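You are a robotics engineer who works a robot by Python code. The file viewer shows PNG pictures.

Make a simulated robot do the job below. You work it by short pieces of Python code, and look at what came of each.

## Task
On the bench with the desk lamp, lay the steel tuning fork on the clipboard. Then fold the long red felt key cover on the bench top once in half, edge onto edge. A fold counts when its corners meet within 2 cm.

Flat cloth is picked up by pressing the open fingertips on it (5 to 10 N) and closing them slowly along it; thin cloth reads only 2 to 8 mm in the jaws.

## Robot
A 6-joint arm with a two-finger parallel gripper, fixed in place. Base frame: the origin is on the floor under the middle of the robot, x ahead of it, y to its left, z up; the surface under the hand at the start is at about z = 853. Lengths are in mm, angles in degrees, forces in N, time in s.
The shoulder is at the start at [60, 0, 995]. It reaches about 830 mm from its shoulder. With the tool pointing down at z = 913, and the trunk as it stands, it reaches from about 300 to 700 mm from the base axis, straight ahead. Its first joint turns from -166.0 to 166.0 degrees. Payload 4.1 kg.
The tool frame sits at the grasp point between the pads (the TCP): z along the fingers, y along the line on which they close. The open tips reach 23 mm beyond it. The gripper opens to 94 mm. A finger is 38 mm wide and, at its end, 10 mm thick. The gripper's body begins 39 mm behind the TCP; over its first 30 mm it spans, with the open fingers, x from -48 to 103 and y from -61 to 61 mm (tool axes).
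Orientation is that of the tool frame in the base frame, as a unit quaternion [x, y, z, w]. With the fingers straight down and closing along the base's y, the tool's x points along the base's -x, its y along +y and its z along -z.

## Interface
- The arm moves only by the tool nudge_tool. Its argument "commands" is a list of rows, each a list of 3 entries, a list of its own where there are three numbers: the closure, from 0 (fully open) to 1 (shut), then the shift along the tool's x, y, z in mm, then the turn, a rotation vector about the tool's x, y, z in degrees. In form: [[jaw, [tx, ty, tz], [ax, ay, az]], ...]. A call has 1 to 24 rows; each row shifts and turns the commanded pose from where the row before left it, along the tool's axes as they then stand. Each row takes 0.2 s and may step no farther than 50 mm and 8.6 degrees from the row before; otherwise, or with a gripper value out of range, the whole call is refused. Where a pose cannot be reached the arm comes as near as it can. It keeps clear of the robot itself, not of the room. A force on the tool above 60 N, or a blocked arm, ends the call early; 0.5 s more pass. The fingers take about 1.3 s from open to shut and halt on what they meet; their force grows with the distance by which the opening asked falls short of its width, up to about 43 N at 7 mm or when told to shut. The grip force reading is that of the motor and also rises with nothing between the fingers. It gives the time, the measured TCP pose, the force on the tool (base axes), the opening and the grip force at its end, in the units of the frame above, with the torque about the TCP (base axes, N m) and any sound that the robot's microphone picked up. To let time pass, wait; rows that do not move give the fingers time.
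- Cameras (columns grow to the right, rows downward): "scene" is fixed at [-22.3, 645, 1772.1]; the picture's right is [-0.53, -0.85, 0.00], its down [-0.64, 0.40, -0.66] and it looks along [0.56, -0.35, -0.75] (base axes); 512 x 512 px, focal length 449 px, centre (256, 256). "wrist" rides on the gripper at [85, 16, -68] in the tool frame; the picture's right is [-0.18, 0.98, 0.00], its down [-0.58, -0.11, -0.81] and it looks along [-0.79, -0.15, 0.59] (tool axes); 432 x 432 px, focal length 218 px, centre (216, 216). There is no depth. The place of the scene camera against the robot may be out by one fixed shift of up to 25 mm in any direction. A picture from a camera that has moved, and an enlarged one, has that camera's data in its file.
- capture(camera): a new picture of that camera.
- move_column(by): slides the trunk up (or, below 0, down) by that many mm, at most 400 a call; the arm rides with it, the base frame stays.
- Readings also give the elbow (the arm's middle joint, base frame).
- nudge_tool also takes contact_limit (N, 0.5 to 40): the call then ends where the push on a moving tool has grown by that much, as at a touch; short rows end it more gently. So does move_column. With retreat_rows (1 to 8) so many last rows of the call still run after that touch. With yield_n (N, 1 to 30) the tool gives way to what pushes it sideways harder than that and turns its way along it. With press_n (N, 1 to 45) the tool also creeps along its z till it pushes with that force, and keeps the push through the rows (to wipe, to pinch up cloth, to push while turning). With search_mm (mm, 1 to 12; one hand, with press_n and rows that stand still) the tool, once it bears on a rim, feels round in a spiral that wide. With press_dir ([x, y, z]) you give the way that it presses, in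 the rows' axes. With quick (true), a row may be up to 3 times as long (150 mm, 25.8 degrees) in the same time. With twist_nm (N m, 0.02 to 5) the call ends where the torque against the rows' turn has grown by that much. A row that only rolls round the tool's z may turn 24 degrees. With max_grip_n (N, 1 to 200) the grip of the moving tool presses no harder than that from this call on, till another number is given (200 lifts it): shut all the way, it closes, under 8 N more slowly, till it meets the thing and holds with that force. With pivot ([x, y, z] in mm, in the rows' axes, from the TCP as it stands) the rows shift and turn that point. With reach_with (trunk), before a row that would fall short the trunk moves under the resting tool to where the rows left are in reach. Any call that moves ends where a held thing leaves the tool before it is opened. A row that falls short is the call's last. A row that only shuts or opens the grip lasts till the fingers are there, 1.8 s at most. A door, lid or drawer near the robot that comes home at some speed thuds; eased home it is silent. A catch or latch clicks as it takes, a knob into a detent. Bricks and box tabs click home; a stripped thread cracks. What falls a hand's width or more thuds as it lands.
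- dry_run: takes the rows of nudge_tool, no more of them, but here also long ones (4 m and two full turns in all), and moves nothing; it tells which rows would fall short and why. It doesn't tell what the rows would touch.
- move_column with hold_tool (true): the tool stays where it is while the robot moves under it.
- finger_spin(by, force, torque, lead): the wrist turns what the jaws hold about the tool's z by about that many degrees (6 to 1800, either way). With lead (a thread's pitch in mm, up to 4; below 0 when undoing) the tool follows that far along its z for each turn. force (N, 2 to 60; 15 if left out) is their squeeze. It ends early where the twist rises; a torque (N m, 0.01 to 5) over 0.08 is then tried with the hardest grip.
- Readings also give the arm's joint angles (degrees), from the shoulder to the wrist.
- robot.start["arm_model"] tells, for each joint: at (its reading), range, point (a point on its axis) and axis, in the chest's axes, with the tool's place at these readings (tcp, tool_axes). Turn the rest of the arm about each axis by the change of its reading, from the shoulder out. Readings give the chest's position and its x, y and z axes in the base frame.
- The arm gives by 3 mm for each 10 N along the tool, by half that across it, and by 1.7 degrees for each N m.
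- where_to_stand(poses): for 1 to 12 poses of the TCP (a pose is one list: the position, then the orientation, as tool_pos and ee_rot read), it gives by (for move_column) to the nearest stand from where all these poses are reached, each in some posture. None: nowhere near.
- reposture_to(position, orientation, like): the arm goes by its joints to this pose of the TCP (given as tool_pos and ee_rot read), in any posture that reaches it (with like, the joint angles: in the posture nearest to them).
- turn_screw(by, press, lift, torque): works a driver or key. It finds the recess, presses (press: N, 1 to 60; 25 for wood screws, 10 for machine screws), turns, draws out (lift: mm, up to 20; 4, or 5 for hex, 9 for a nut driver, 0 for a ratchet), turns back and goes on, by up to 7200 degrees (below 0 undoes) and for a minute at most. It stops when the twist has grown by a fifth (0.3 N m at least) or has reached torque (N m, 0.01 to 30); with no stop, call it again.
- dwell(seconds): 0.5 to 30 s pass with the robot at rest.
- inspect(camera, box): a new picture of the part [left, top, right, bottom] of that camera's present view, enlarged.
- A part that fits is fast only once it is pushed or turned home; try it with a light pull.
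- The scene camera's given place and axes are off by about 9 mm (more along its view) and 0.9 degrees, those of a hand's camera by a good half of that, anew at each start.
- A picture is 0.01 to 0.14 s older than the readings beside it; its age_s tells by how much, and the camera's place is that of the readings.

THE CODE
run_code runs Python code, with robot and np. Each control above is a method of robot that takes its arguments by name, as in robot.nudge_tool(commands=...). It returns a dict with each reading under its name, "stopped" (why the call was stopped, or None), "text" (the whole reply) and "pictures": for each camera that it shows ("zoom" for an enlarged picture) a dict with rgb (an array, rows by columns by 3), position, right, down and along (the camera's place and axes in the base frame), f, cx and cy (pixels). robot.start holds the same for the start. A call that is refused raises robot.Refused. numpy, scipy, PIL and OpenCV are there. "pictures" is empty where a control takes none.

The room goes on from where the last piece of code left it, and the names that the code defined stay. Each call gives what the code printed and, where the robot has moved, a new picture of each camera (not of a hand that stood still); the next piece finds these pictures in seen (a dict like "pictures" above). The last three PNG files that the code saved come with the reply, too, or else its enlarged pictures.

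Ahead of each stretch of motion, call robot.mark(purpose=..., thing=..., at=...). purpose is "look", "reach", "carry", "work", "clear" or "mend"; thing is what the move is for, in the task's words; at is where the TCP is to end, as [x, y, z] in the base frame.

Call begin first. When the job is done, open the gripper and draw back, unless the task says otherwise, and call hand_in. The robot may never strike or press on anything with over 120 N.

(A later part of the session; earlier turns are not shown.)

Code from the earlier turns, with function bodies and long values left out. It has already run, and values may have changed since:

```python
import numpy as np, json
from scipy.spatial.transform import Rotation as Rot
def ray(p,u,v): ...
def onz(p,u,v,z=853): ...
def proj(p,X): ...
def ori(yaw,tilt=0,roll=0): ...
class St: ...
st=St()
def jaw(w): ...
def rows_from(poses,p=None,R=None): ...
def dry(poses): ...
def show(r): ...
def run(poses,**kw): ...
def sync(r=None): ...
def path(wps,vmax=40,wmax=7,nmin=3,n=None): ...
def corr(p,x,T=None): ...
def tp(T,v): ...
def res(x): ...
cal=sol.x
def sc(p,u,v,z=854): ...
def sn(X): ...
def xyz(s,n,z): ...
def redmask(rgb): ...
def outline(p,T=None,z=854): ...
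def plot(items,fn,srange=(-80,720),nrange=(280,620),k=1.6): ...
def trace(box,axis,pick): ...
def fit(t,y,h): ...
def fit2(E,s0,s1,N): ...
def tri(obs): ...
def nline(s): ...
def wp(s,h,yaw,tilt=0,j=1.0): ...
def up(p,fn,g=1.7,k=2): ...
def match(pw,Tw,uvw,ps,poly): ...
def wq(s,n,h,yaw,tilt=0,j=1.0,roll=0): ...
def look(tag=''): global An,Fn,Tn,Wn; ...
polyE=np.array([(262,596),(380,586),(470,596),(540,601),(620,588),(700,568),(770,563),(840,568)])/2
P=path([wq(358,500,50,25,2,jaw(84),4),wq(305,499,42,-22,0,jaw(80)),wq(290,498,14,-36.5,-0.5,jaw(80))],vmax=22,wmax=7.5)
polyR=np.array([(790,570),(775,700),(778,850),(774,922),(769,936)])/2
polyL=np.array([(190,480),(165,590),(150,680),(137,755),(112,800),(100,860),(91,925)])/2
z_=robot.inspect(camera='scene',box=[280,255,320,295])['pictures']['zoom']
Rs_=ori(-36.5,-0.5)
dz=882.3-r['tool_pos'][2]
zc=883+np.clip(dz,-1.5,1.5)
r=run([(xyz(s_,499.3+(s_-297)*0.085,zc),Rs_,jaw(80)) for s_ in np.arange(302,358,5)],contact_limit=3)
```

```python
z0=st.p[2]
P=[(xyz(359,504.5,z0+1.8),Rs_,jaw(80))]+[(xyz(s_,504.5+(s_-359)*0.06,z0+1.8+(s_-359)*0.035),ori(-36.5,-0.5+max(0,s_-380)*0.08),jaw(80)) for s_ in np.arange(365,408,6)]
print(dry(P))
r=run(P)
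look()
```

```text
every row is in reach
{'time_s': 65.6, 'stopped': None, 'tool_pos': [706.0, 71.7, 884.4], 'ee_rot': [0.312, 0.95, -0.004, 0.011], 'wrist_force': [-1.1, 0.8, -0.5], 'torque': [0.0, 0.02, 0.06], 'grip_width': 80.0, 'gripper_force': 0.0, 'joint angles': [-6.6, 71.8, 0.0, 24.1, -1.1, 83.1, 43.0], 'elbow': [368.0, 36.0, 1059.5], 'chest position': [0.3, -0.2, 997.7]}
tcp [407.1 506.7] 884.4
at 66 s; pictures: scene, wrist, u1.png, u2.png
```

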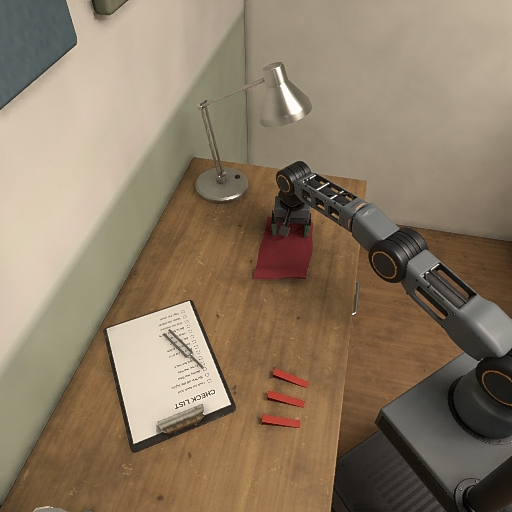

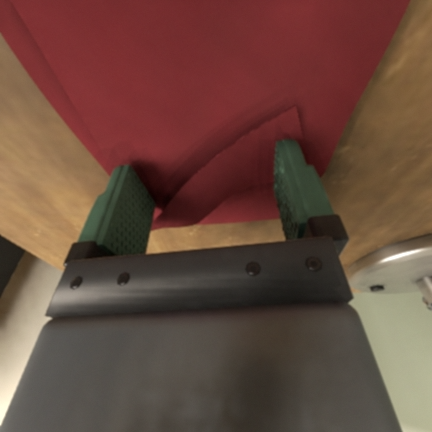

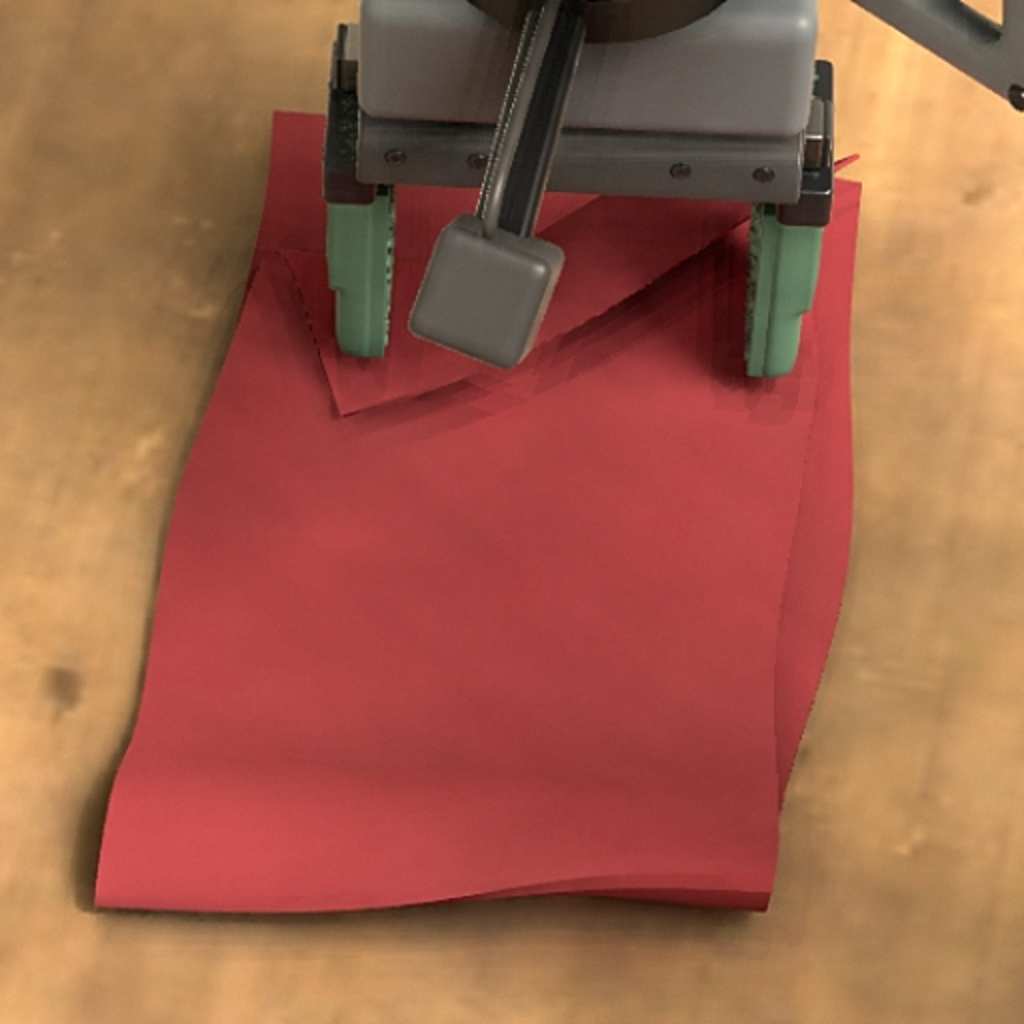

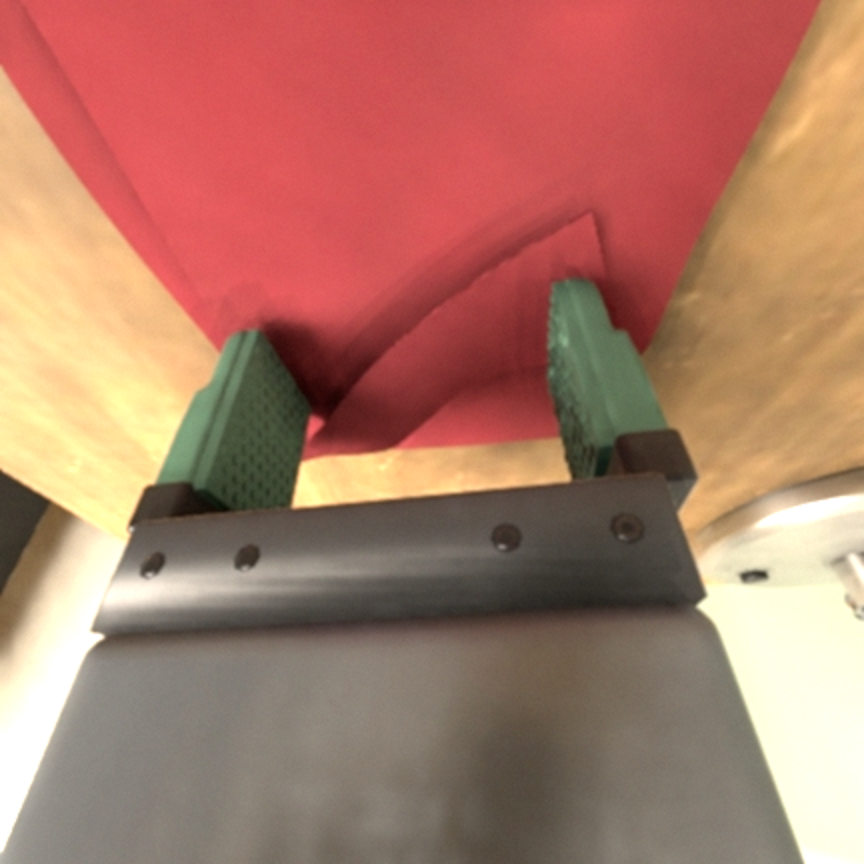

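```python
polyE=np.array([(341,416),(410,397),(480,372),(560,335),(640,288),(700,250),(750,218)])/2
for uv in [(593,211),(530,245),(470,287),(410,332),(360,380),(325,425)]:
    print('edge',uv,match(An,Tn,np.array(uv)/2,Fn,polyE))
sync(r)
piv=np.array([0,-50,23.]); Pv=st.p+st.R.apply(piv)
def about(Pv,R,j): return (Pv-R.apply(piv),R,j)
P=path([about(Pv+[0,0,1],ori(-35,2,9),jaw(80)),about(Pv+[0,0,2],ori(-22,2,20),jaw(80))],n=6)
print(dry(P))
robot.mark(purpose='mend',thing='long red felt key cover',at=[float(x) for x in P[-1][0]])
r=run(P)
look()
```

```text
edge (593, 211) (array([367.8, 551.5]), np.float64(857.5), np.float64(0.5))
edge (530, 245) (array([375.3, 538. ]), np.float64(858.5), np.float64(0.1))
edge (470, 287) (array([388.5, 524.1]), np.float64(856.5), np.float64(0.2))
edge (410, 332) (array([397.6, 507.2]), np.float64(863.5), np.float64(0.2))
edge (360, 380) (array([411. , 491.4]), np.float64(869.0), np.float64(0.1))
edge (325, 425) (array([439.1, 473.9]), np.float64(865.0), np.float64(0.0))
every row is in reach
{'time_s': 67.4, 'stopped': None, 'tool_pos': [689.1, 68.3, 903.7], 'ee_rot': [0.186, 0.967, 0.165, 0.054], 'wrist_force': [0.4, 0.0, 0.4], 'torque': [-0.03, 0.0, 0.01], 'grip_width': 80.0, 'gripper_force': 0.0, 'joint angles': [-1.5, 53.6, 0.0, 57.0, 19.7, 60.4, 14.8], 'elbow': [332.3, 8.4, 1150.2], 'chest position': [0.1, -0.2, 997.7]}
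tcp [397.5 492.4] 903.7
at 67 s; pictures: scene, wrist, u1.png, u2.png
```

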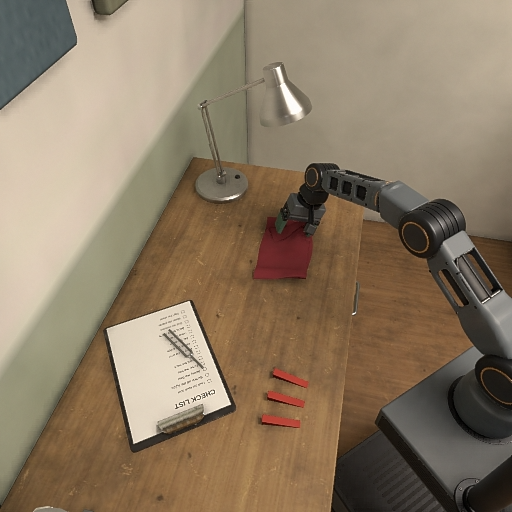

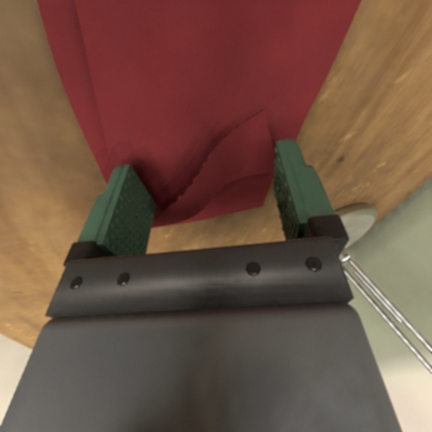

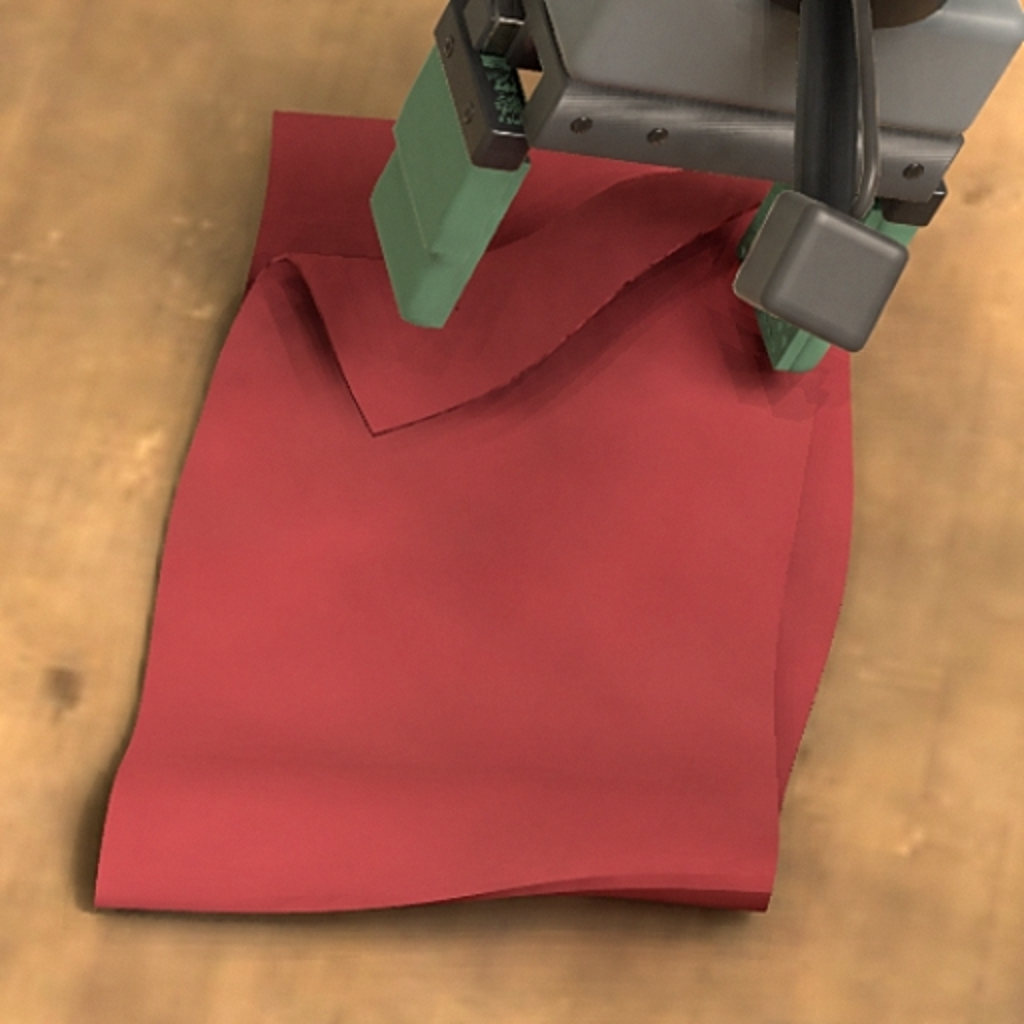

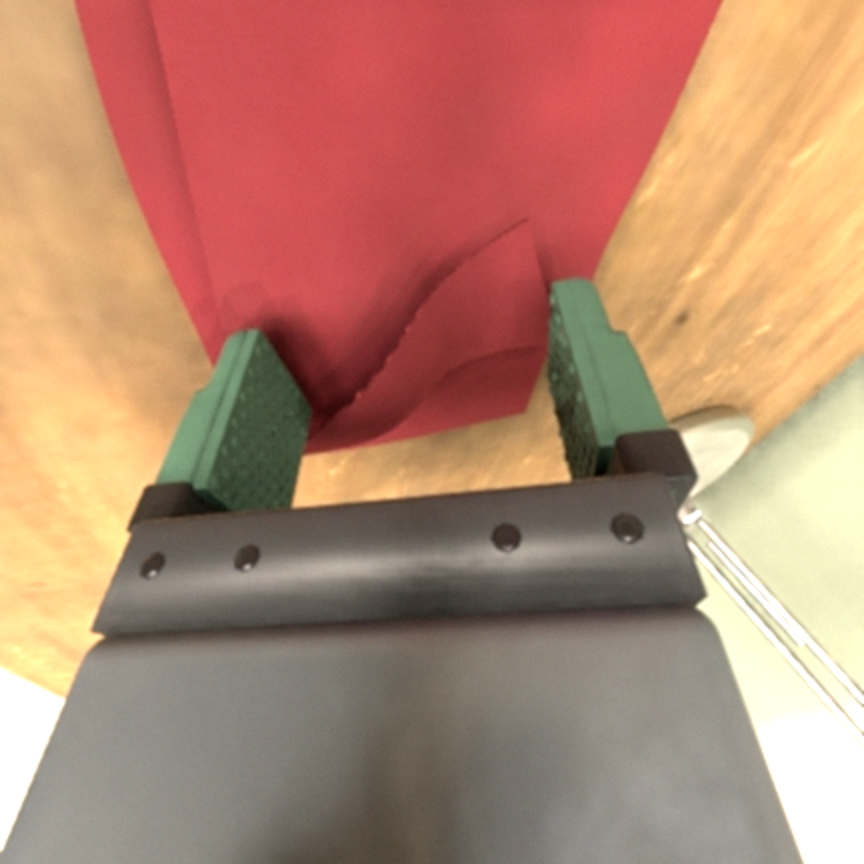

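```python
sync(r)
polyE=np.array([(374,435),(440,412),(510,380),(570,337),(630,283),(690,243),(755,208)])/2
for uv in [(528,219),(480,250),(440,284),(408,325),(385,365),(360,394),(335,415),(315,436)]:
    print('edge',uv,match(An,Tn,np.array(uv)/2,Fn,polyE))
polyH=np.array([(288,256),(380,259),(490,247),(560,215),(620,185),(680,171),(770,183)])/2
for uv in [(538,346),(490,355),(450,372),(415,410),(380,437),(330,450)]:
    print('hinge',uv,match(An,Tn,np.array(uv)/2,Fn,polyH))
for v in ([19,-40,23],[-19,-40,23],[19,-50,23],[-19,-50,23],[19,40,23],[-19,40,23]):
    X=tp(Tn,v); print(v,sn(X),X[2].round(1))
print('FC',sn(sc(Fn,274/2,111/2)))
z_=robot.inspect(camera='wrist',box=[130,90,290,250])['pictures']['zoom'];up(z_,'u2.png',2.1)
z_=robot.inspect(camera='scene',box=[262,205,322,265])['pictures']['zoom'];up(z_,'u1.png',1.9)
```

```text
edge (528, 219) (array([343.4, 508.9]), np.float64(904.0), np.float64(0.1))
edge (480, 250) (array([365.3, 519.3]), np.float64(874.5), np.float64(0.0))
edge (440, 284) (array([379. , 512.7]), np.float64(869.0), np.float64(0.0))
edge (408, 325) (array([388.5, 502. ]), np.float64(875.5), np.float64(0.1))
edge (385, 365) (array([393.6, 492.2]), np.float64(886.5), np.float64(0.2))
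edge (360, 394) (array([399.6, 484.3]), np.float64(891.0), np.float64(0.2))
edge (335, 415) (array([411.6, 478.7]), np.float64(887.0), np.float64(0.1))
edge (315, 436) (array([412.9, 471.6]), np.float64(893.0), np.float64(0.1))
hinge (538, 346) (array([390.4, 543.1]), np.float64(887.0), np.float64(0.3))
hinge (490, 355) (array([420.7, 551. ]), np.float64(856.0), np.float64(0.1))
hinge (450, 372) (array([421.1, 529.3]), np.float64(863.5), np.float64(0.2))
hinge (415, 410) (array([421.4, 508.7]), np.float64(880.5), np.float64(0.2))
hinge (380, 437) (array([429.3, 495.8]), np.float64(884.0), np.float64(0.1))
hinge (330, 450) (array([442.9, 480.6]), np.float64(876.0), np.float64(0.2))
[19, -40, 23] [392.9 458.1] 867.7
[-19, -40, 23] [427.9 472.8] 869.3
[19, -50, 23] [396.6 449.5] 864.3
[-19, -50, 23] [431.7 464.1] 865.9
[19, 40, 23] [362.8 527.1] 894.8
[-19, 40, 23] [397.8 541.7] 896.5
FC [465.2 587.5]
at 67 s; pictures: u2.png, u1.png
```

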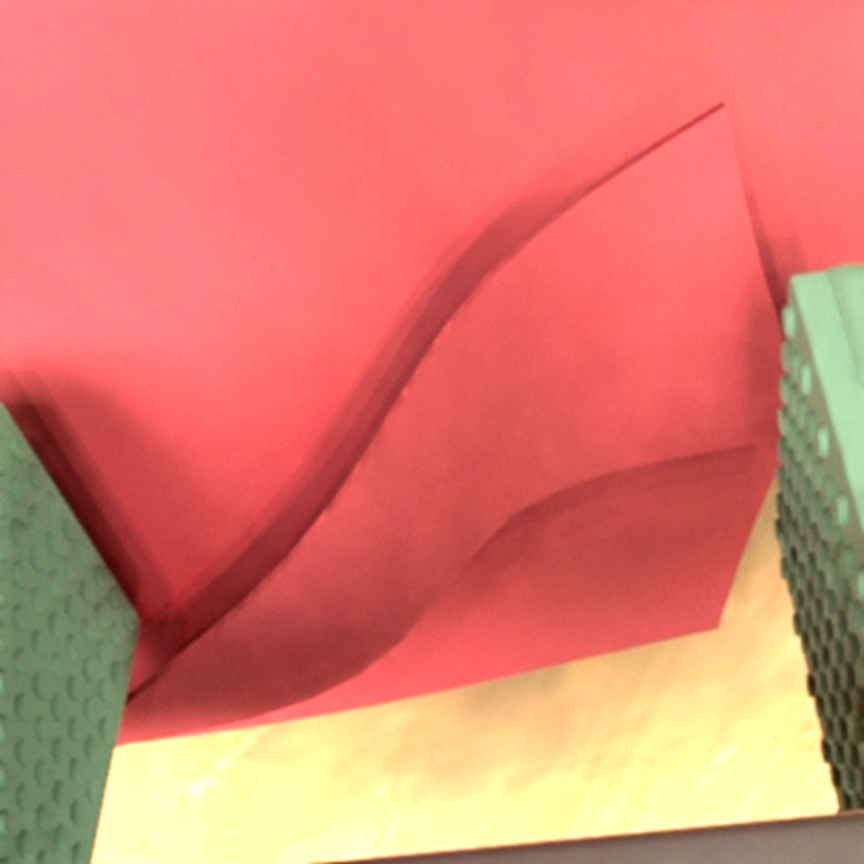

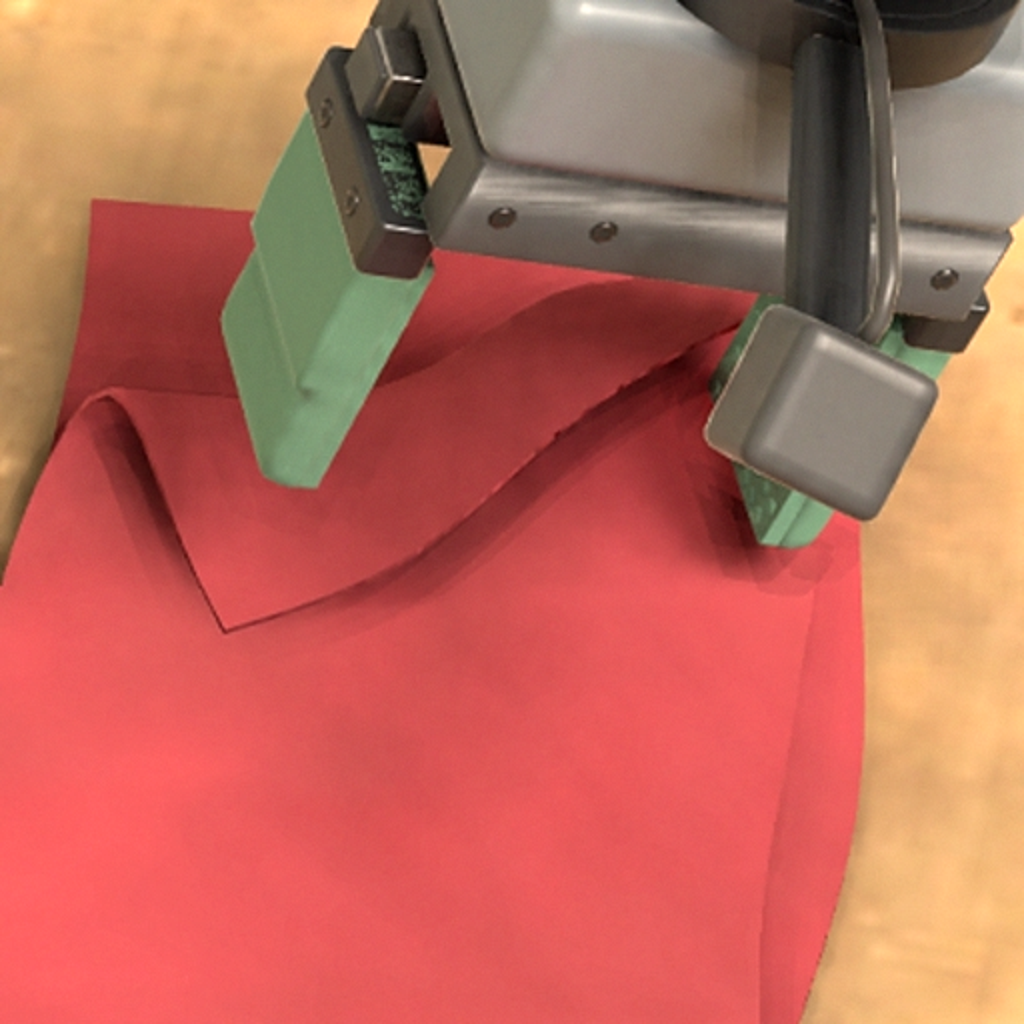

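```python
def padpose(s,n,zlow,yaw,roll,w_=80,tilt=0):
    R=ori(yaw,tilt,roll); c=R.apply([0,-w_/2,23]); 
    low=min(R.apply([a_,b_,23])[2] for a_ in(-19,19) for b_ in(-w_/2,-w_/2-10))
    p=xyz(s,n,0)-c; p[2]=zlow-low
    return (p,R,jaw(w_))
def lowz(r,w_=80):
    R=Rot.from_quat(r['ee_rot']); return min((r['tool_pos']+R.apply([a_,b_,23]))[2] for a_ in(-19,19) for b_ in(-w_/2,-w_/2-10))
robot.mark(purpose='mend',thing='long red felt key cover',at=[float(x) for x in padpose(447,550,862,-78,30)[0]])
P=path([padpose(396,472,866,-50,19),padpose(386,484,863.5,-76,18),padpose(391,490,861,-78,18)],vmax=15,wmax=7)
P2=[padpose(391+56*t,490+60*t,860,-78,18+12*max(0,(t-0.3)/0.7)) for t in np.linspace(0.08,1,13)]
print(len(P),dry(P)); print(dry([P[-1]]+P2))
r=run(P); print(lowz(r))
look()
```

```text
11 every row is in reach
every row is in reach
{'time_s': 70.0, 'stopped': None, 'tool_pos': [714.4, 77.4, 897.1], 'ee_rot': [0.622, 0.768, 0.12, 0.098], 'wrist_force': [0.6, -0.1, 0.2], 'torque': [0.05, 0.03, -0.03], 'grip_width': 80.0, 'gripper_force': 0.1, 'joint angles': [-6.3, 54.8, 0.0, 55.4, 2.2, 52.2, 83.2], 'elbow': [334.7, 29.8, 1144.1], 'chest position': [-0.0, -0.2, 997.7]}
859.8789973538841
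tcp [409.  516.7] 897.1
at 70 s; pictures: scene, wrist, u1.png, u2.png
```

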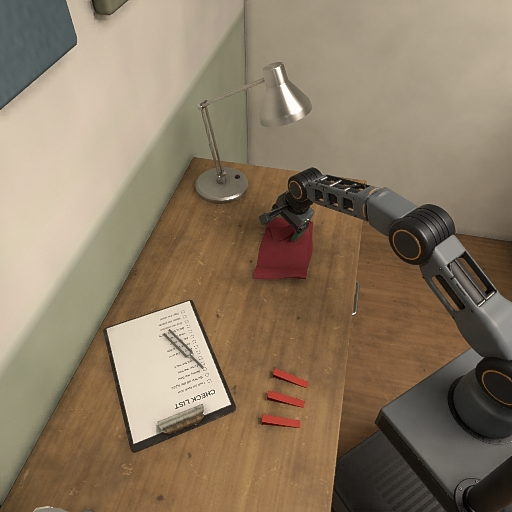

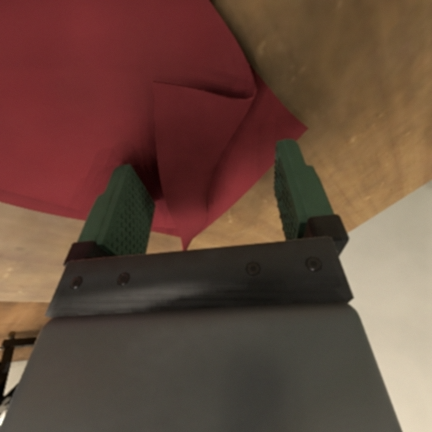

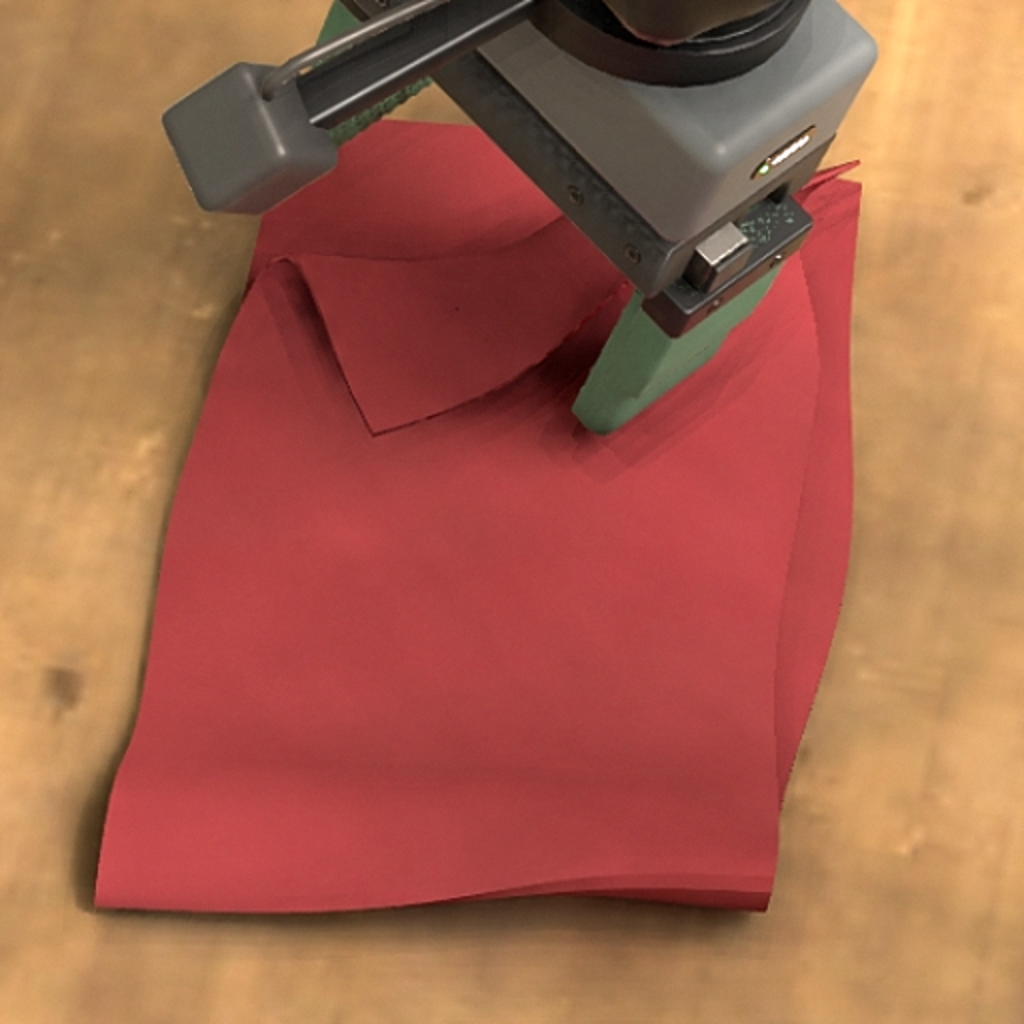

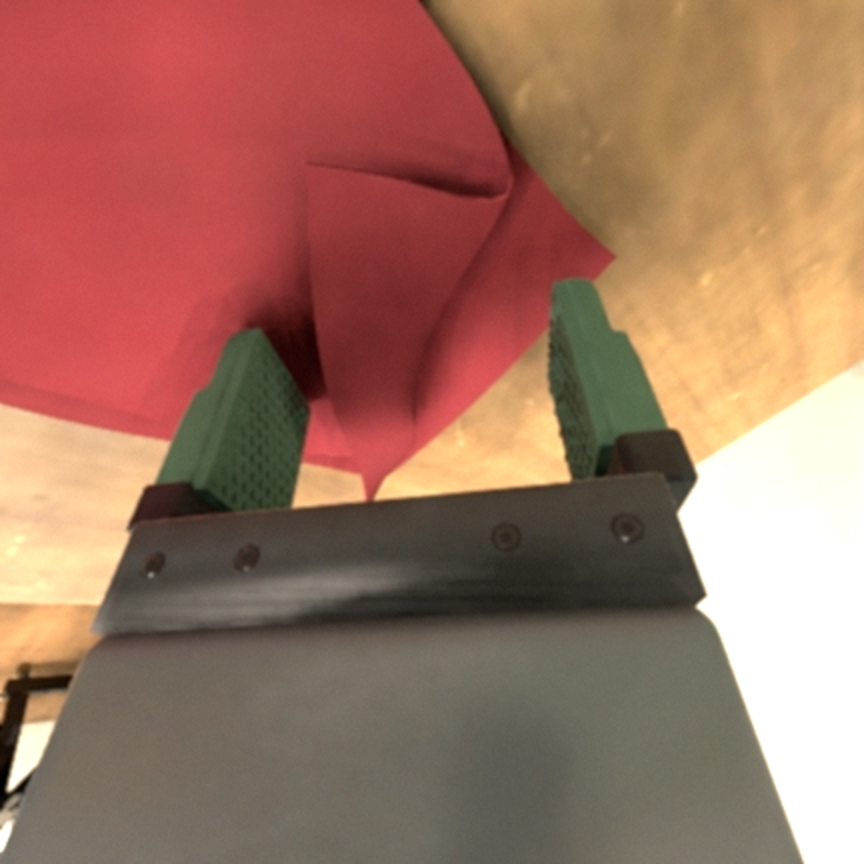

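```python
polyE=np.array([(374,435),(440,412),(510,380),(570,337),(630,283),(690,243),(755,208),(860,162)])/2
for uv in [(307,162),(309,220),(313,290),(318,350),(327,395),(345,440),(360,472),(371,500)]:
    print('edge',uv,match(An,Tn,np.array(uv)/2,Fn,polyE))
P2=[padpose(391+56*t,490+60*t,860.8,-78,18+12*max(0,(t-0.3)/0.7)) for t in np.linspace(0.07,1,15)]
r=run(P2[:9]); print(lowz(r))
look()
```

```text
edge (307, 162) (array([366.1, 543.1]), np.float64(855.0), np.float64(0.3))
edge (309, 220) (array([373.8, 532.3]), np.float64(855.5), np.float64(0.2))
edge (313, 290) (array([384.5, 517.6]), np.float64(858.5), np.float64(0.3))
edge (318, 350) (array([393.2, 505.4]), np.float64(866.5), np.float64(0.2))
edge (327, 395) (array([401.5, 496.5]), np.float64(873.5), np.float64(0.1))
edge (345, 440) (array([417.4, 484. ]), np.float64(876.0), np.float64(0.4))
edge (360, 472) (array([435.1, 470.5]), np.float64(875.0), np.float64(0.4))
edge (371, 500) (array([457. , 452.3]), np.float64(871.0), np.float64(0.3))
{'time_s': 72.1, 'stopped': None, 'tool_pos': [760.2, 79.1, 900.8], 'ee_rot': [0.616, 0.762, 0.156, 0.124], 'wrist_force': [-0.1, 0.3, -0.5], 'torque': [0.0, 0.02, 0.02], 'grip_width': 80.0, 'gripper_force': 0.0, 'joint angles': [-5.8, 65.5, 0.0, 35.8, 3.0, 55.9, 82.5], 'elbow': [357.4, 29.5, 1087.4], 'chest position': [0.2, -0.2, 997.7]}
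860.0367085011982
tcp [440.2 550.2] 900.8
at 72 s; pictures: scene, wrist, u1.png, u2.png
```

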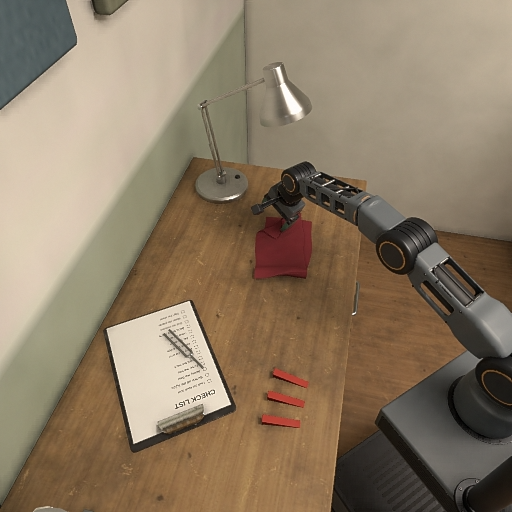

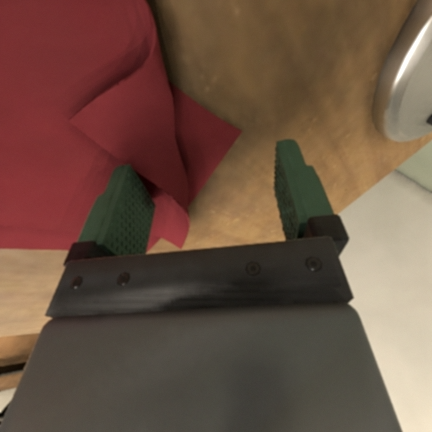

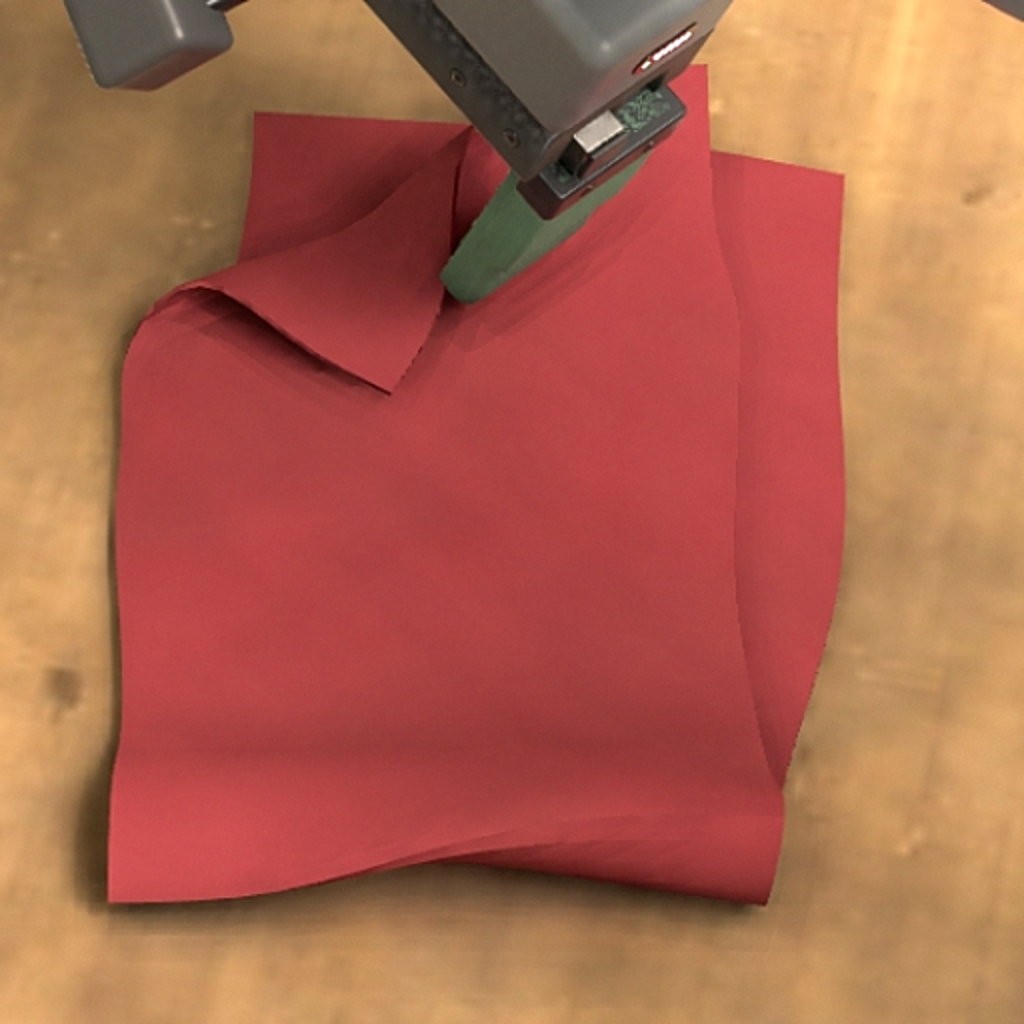

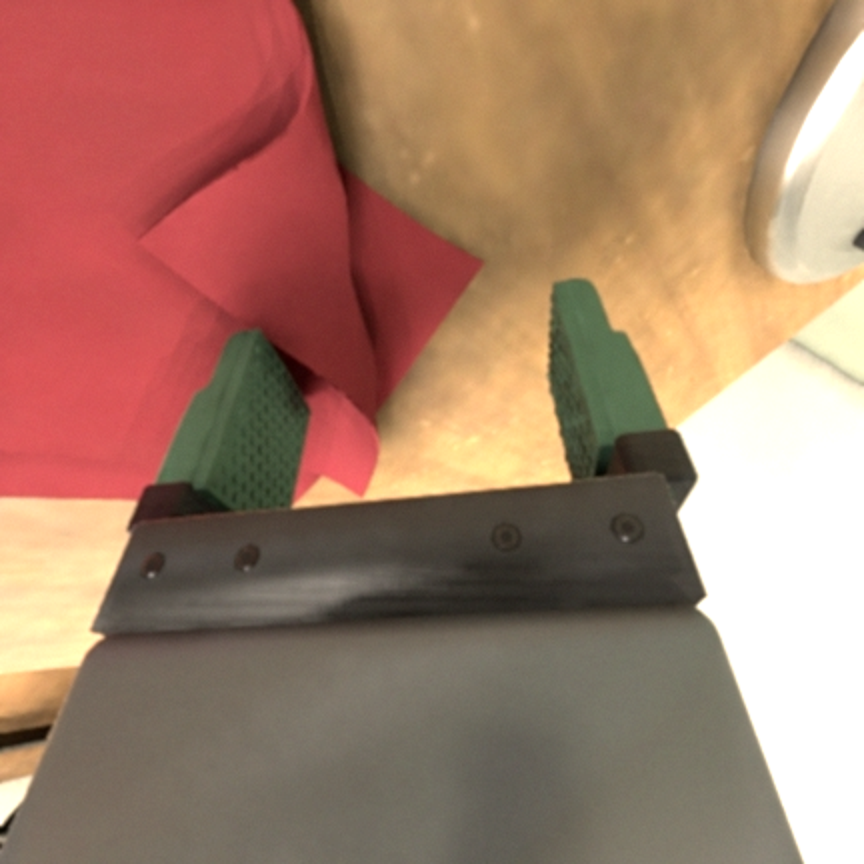

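```python
sync(r); T13=Tn
Az=robot.inspect(camera='wrist',box=[50,20,270,260])['pictures']['zoom'];up(Az,'u2.png',2.1)
Fz=robot.inspect(camera='scene',box=[252,202,322,272])['pictures']['zoom'];up(Fz,'u1.png',1.9)
polyE=np.array([(391,393),(420,352),(440,310),(448,270),(452,230),(457,175),(463,145),(473,125)])/2
for uv in [(140,240),(190,281),(240,322),(280,352),(315,374),(345,395),(372,420)]:
    print('edge',uv,match(An,Tn,np.array(uv)/2,Fn,polyE))
polyS=np.array([(391,393),(330,360),(280,328),(235,297),(205,286),(170,292),(140,325),(124,365),(118,480)])/2
for uv in [(140,240),(190,198),(240,162),(280,135),(300,100),(306,60),(298,20)]:
    print('side',uv,match(An,Tn,np.array(uv)/2,Fn,polyS))
for nm,o in dict(FB=[(An,Tn,181,248),(Fn,None,353.5,32.5)],FC=[(An,Tn,241.5,131),(Fn,None,127.5,56)]).items():
    X,e=tri(o); print(nm,sn(X),X[2].round(1),e)
print('FD',sn(sc(Fn,843/2,175/2)))
for v in ([19,-40,23],[-19,-40,23],[19,40,23],[-19,40,23]):
    X=tp(Tn,v); print(v,sn(X),X[2].round(1))
```

```text
edge (140, 240) (array([379.1, 541. ]), np.float64(858.0), np.float64(0.2))
edge (190, 281) (array([391.8, 537.6]), np.float64(859.0), np.float64(0.3))
edge (240, 322) (array([405.8, 535.4]), np.float64(864.0), np.float64(0.2))
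edge (280, 352) (array([416.1, 536. ]), np.float64(872.0), np.float64(0.2))
edge (315, 374) (array([425.8, 537. ]), np.float64(877.5), np.float64(0.2))
edge (345, 395) (array([434.9, 537.1]), np.float64(882.5), np.float64(0.3))
edge (372, 420) (array([445.1, 535.4]), np.float64(887.5), np.float64(14.9))
side (140, 240) (array([379.3, 540.6]), np.float64(857.0), np.float64(4.4))
side (190, 198) (array([383.8, 555.7]), np.float64(857.0), np.float64(0.4))
side (240, 162) (array([387.7, 570.2]), np.float64(862.0), np.float64(0.3))
side (280, 135) (array([390.4, 580.5]), np.float64(866.5), np.float64(0.2))
side (300, 100) (array([389.7, 588.4]), np.float64(868.5), np.float64(0.3))
side (306, 60) (array([387.3, 594.4]), np.float64(868.0), np.float64(0.3))
side (298, 20) (array([383.9, 598.4]), np.float64(864.0), np.float64(0.2))
FB [483.5 488.5] 872.9 [array([-0.6, -0.5]), array([ 0.3, -1.3])]
FC [461.3 590.7] 857.5 [array([-0.3, -1.3]), array([ 1.3, -1.2])]
FD [472.7 453.5]
[19, -40, 23] [409.1 537.3] 864.1
[-19, -40, 23] [440.9 516.6] 863.9
[19, 40, 23] [449.2 599. ] 895.3
[-19, 40, 23] [481.1 578.3] 895.2
at 72 s; pictures: u2.png, u1.png
```

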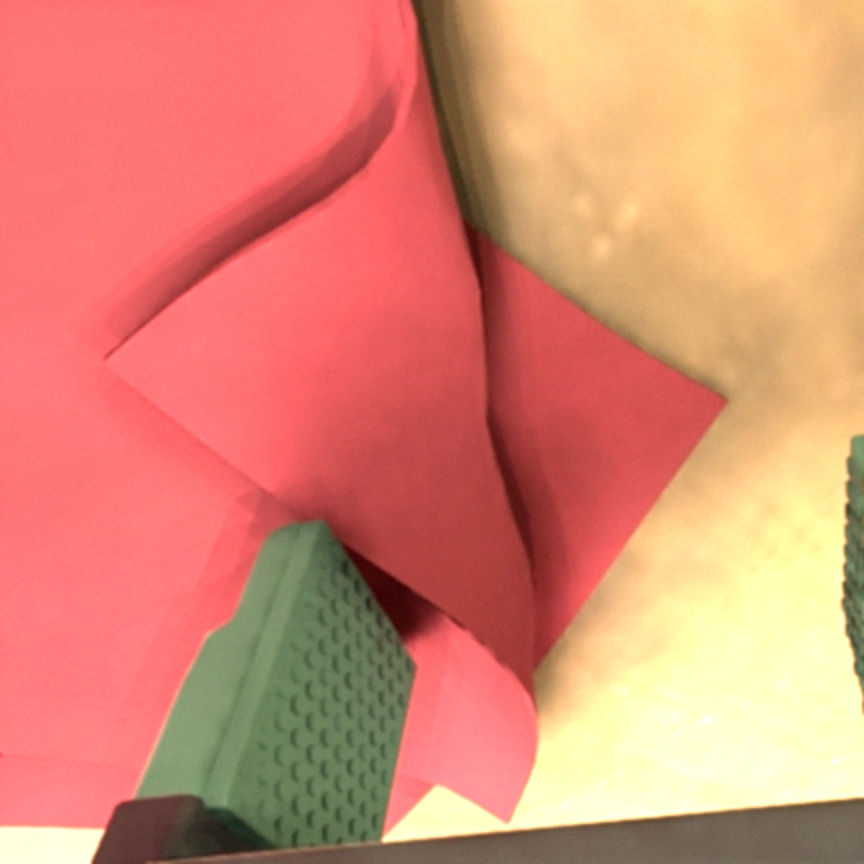

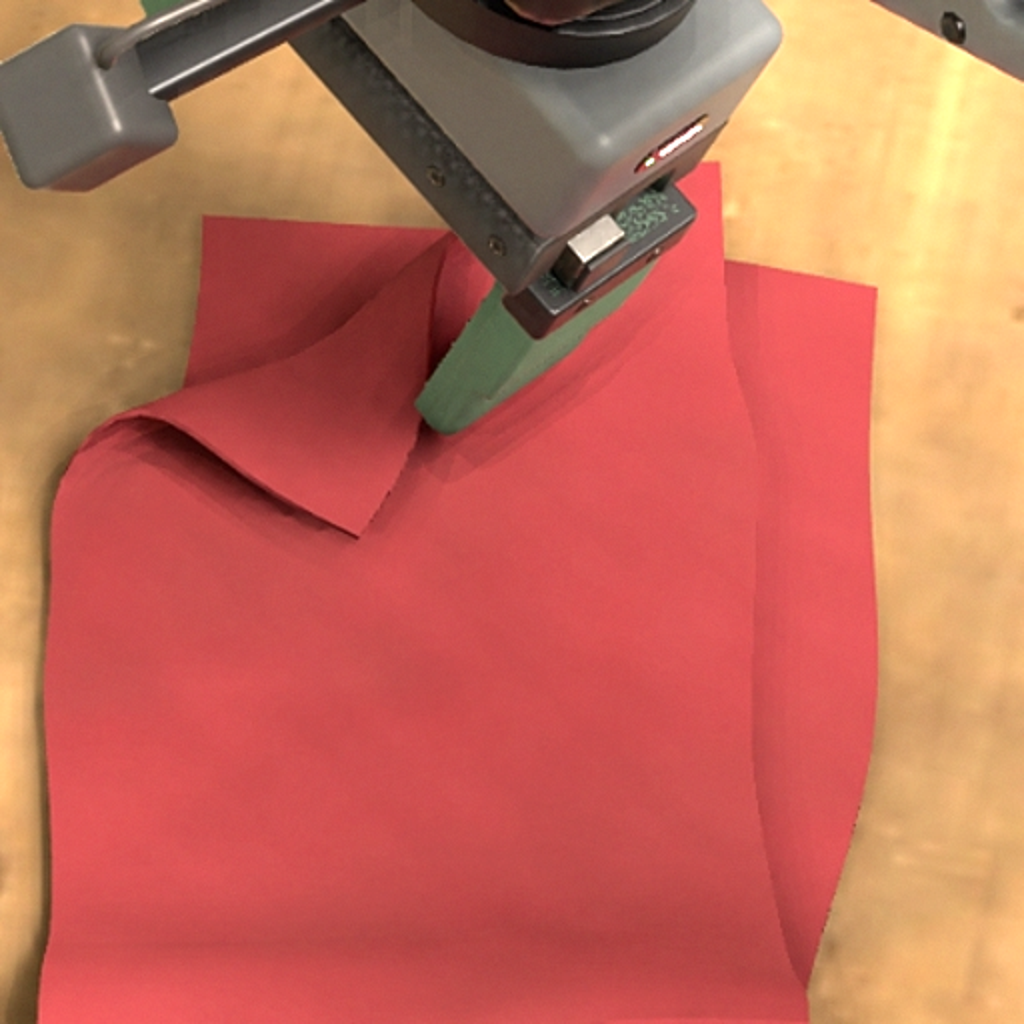

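```python
def tippose(s,n,z,yaw,roll,j,tilt=0):
    R=ori(yaw,tilt,roll); return (xyz(s,n,z)-R.apply([0,0,23]),R,j)
g_=tippose(453,529,870.5,-77,20,jaw(34))
robot.mark(purpose='mend',thing='long red felt key cover',at=[float(x) for x in g_[0]])
P=path([padpose(434,516,862.5,-77.5,22,w_=60),g_],n=7)
for p_,R_,j_ in P:
    w_=94.3*(1-j_); print(sn(p_+R_.apply([19,-w_/2,23])),sn(p_+R_.apply([19,w_/2,23])),(p_+R_.apply([0,-w_/2-10,23]))[2].round(1),(p_+R_.apply([0,w_/2,23]))[2].round(1),round(w_))
print(dry(P))
```

```text
[409.7 535.4] [449.2 596.2] 860.3 895.0 79
[411.4 532.1] [449.  590.1] 860.9 893.9 75
[414.4 528.7] [448.5 581.6] 861.7 891.6 68
[418.  526.2] [448. 573.] 862.5 888.7 60
[422.5 525.1] [447.  563.8] 862.5 883.9 49
[426.4 525.3] [445.9 556.2] 861.7 878.8 39
[428.4 525.6] [445.4 552.6] 861.3 876.3 34
every row is in reach
at 72 s; pictures: scene, wrist
```

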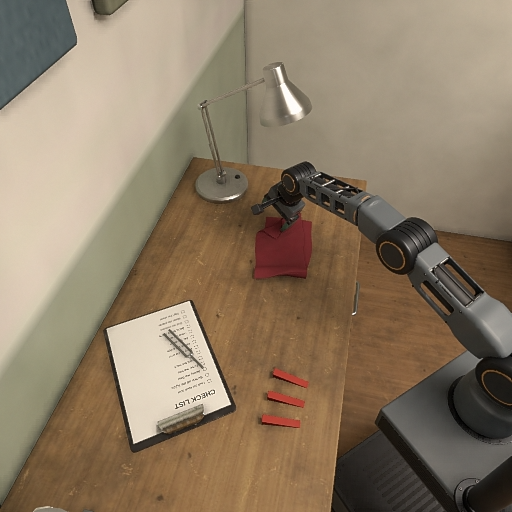

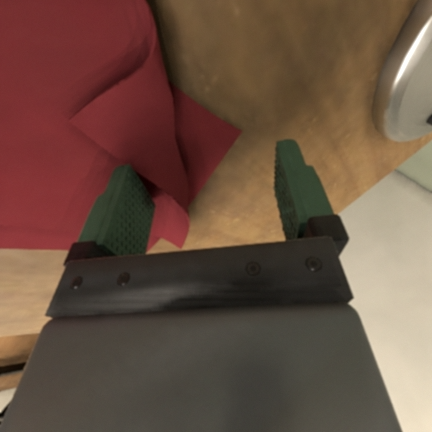

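```python
r=run(P)
look()
Az=robot.inspect(camera='wrist',box=[110,80,290,260])['pictures']['zoom'];up(Az,'u2.png',2.1)
```

```text
{'time_s': 73.8, 'stopped': None, 'tool_pos': [745.8, 53.1, 892.6], 'ee_rot': [0.612, 0.771, 0.134, 0.11], 'wrist_force': [0.3, -0.9, -0.4], 'torque': [-0.01, -0.01, 0.02], 'grip_width': 33.8, 'gripper_force': 0.2, 'joint angles': [-3.7, 62.3, 0.0, 42.8, 3.7, 55.1, 79.0], 'elbow': [351.1, 16.9, 1106.4], 'chest position': [0.3, -0.2, 997.7]}
tcp [448.4 521.6] 892.6
at 74 s; pictures: scene, wrist, u1.png, u2.png
```

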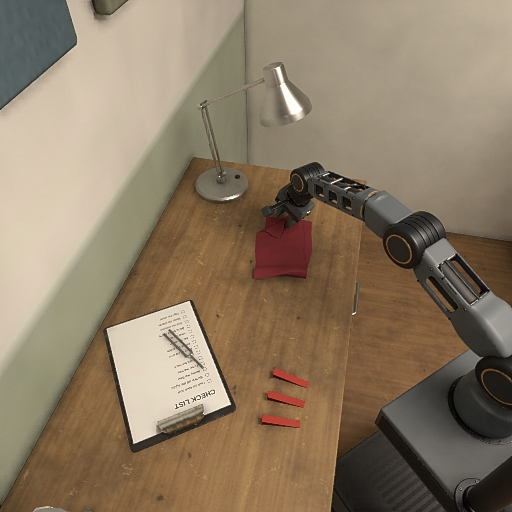

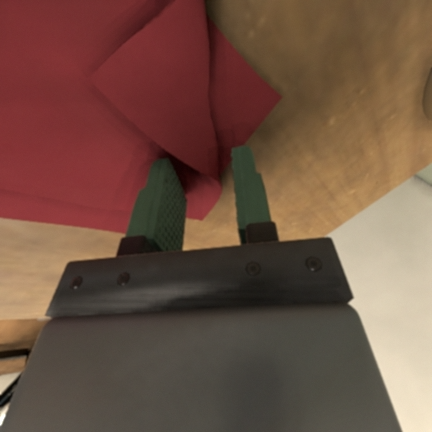

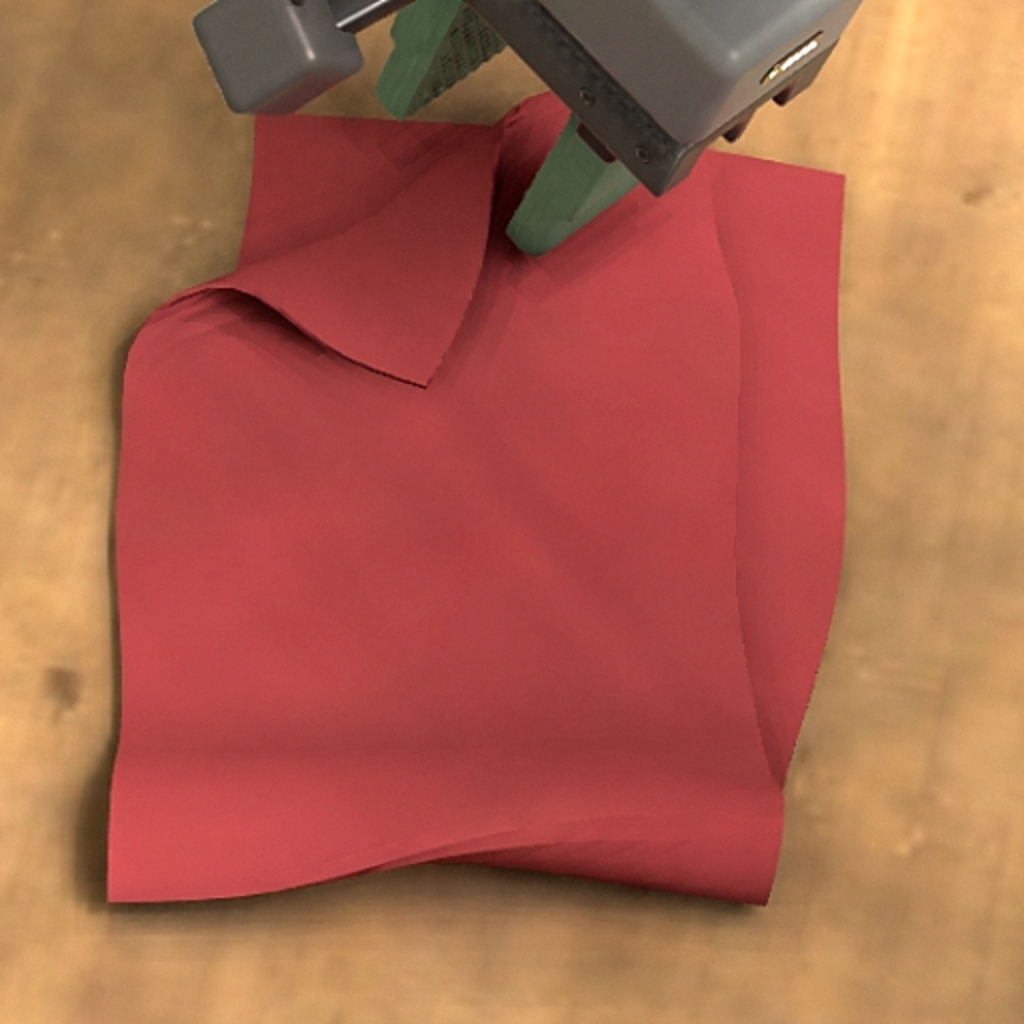

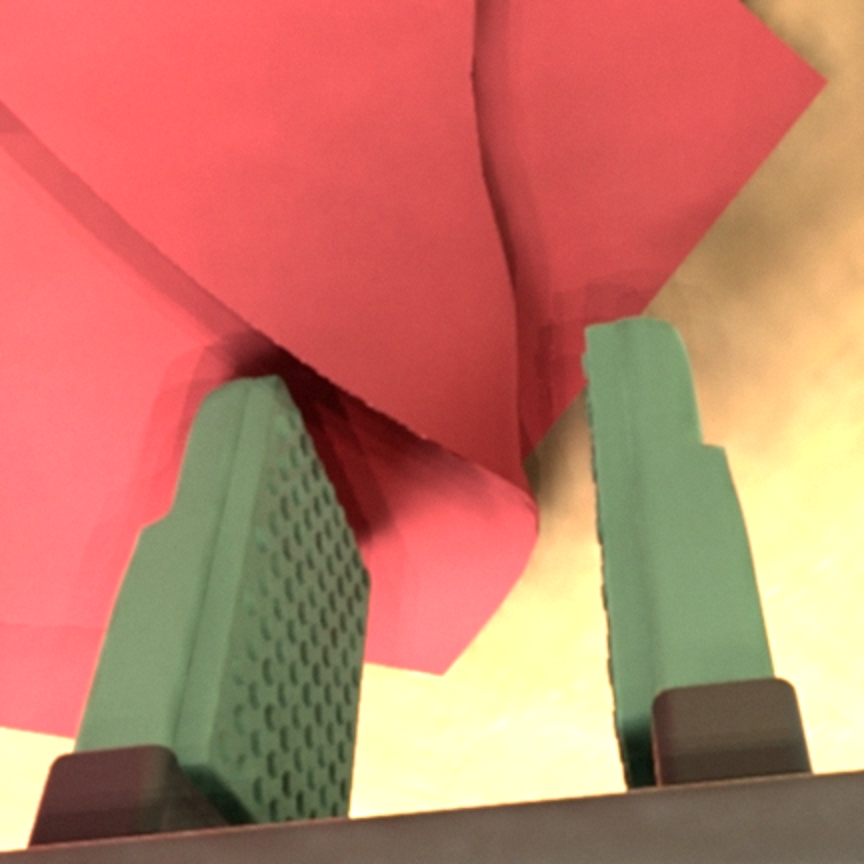

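```python
sync(r)
Fz=robot.inspect(camera='scene',box=[268,200,308,240])['pictures']['zoom'];up(Fz,'u1.png',1.9)
polyE=np.array([(426,387),(455,340),(478,285),(490,235),(496,180),(501,135),(510,113),(528,100),(552,91)])/2
Azc=corr(Az,cal,Tn)
for uv in [(60,160),(150,250),(250,325),(330,382),(400,422),(470,460),(515,485),(537,510),(530,555),(490,615),(443,674)]:
    q_=match(Az,Tn,np.array(uv)/2,Fn,polyE); X=xyz(q_[0][0],q_[0][1],q_[1]); print('edge',uv,q_,Tn[1].inv().apply(X-Tn[0]))
X,e=tri([(Az,Tn,221.5,337),(An,T13,181,248)]) if False else (None,None)
for z in (856,865,873): print('FB if z',z,sn(onz(Azc,221.5,337,z)))
```

```text
edge (60, 160) (array([400.3, 530.6]), np.float64(858.0), np.float64(0.2)) [ 45.7 -28.6  26.2]
edge (150, 250) (array([410.7, 528.9]), np.float64(861.0), np.float64(0.3)) [ 36.  -23.8  24.8]
edge (250, 325) (array([422.8, 528.7]), np.float64(863.5), np.float64(0.2)) [ 25.6 -17.1  24.6]
edge (330, 382) (array([432.6, 529.3]), np.float64(867.0), np.float64(0.1)) [ 17.6 -10.5  23.3]
edge (400, 422) (array([442.3, 530.2]), np.float64(868.5), np.float64(0.2)) [ 9.9 -4.4 24. ]
edge (470, 460) (array([453.3, 531.2]), np.float64(869.5), np.float64(0.2)) [ 1.1  2.2 25.4]
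edge (515, 485) (array([464.6, 530.5]), np.float64(866.5), np.float64(0.1)) [-8.8  6.2 30.1]
edge (537, 510) (array([477.4, 526.7]), np.float64(860.0), np.float64(0.1)) [-21.7   7.3  37.5]
edge (530, 555) (array([475.5, 523.1]), np.float64(867.5), np.float64(5.4)) [-22.1   6.1  29.1]
edge (490, 615) (array([460.4, 520.8]), np.float64(884.5), np.float64(10.2)) [-10.6   2.6   9.6]
edge (443, 674) (array([447.4, 519.2]), np.float64(898.0), np.float64(12.6)) [-0.5 -0.6 -6. ]
FB if z 856 [494.5 490. ]
FB if z 865 [484.4 496.3]
FB if z 873 [475.4 501.8]
at 74 s; pictures: u1.png
```

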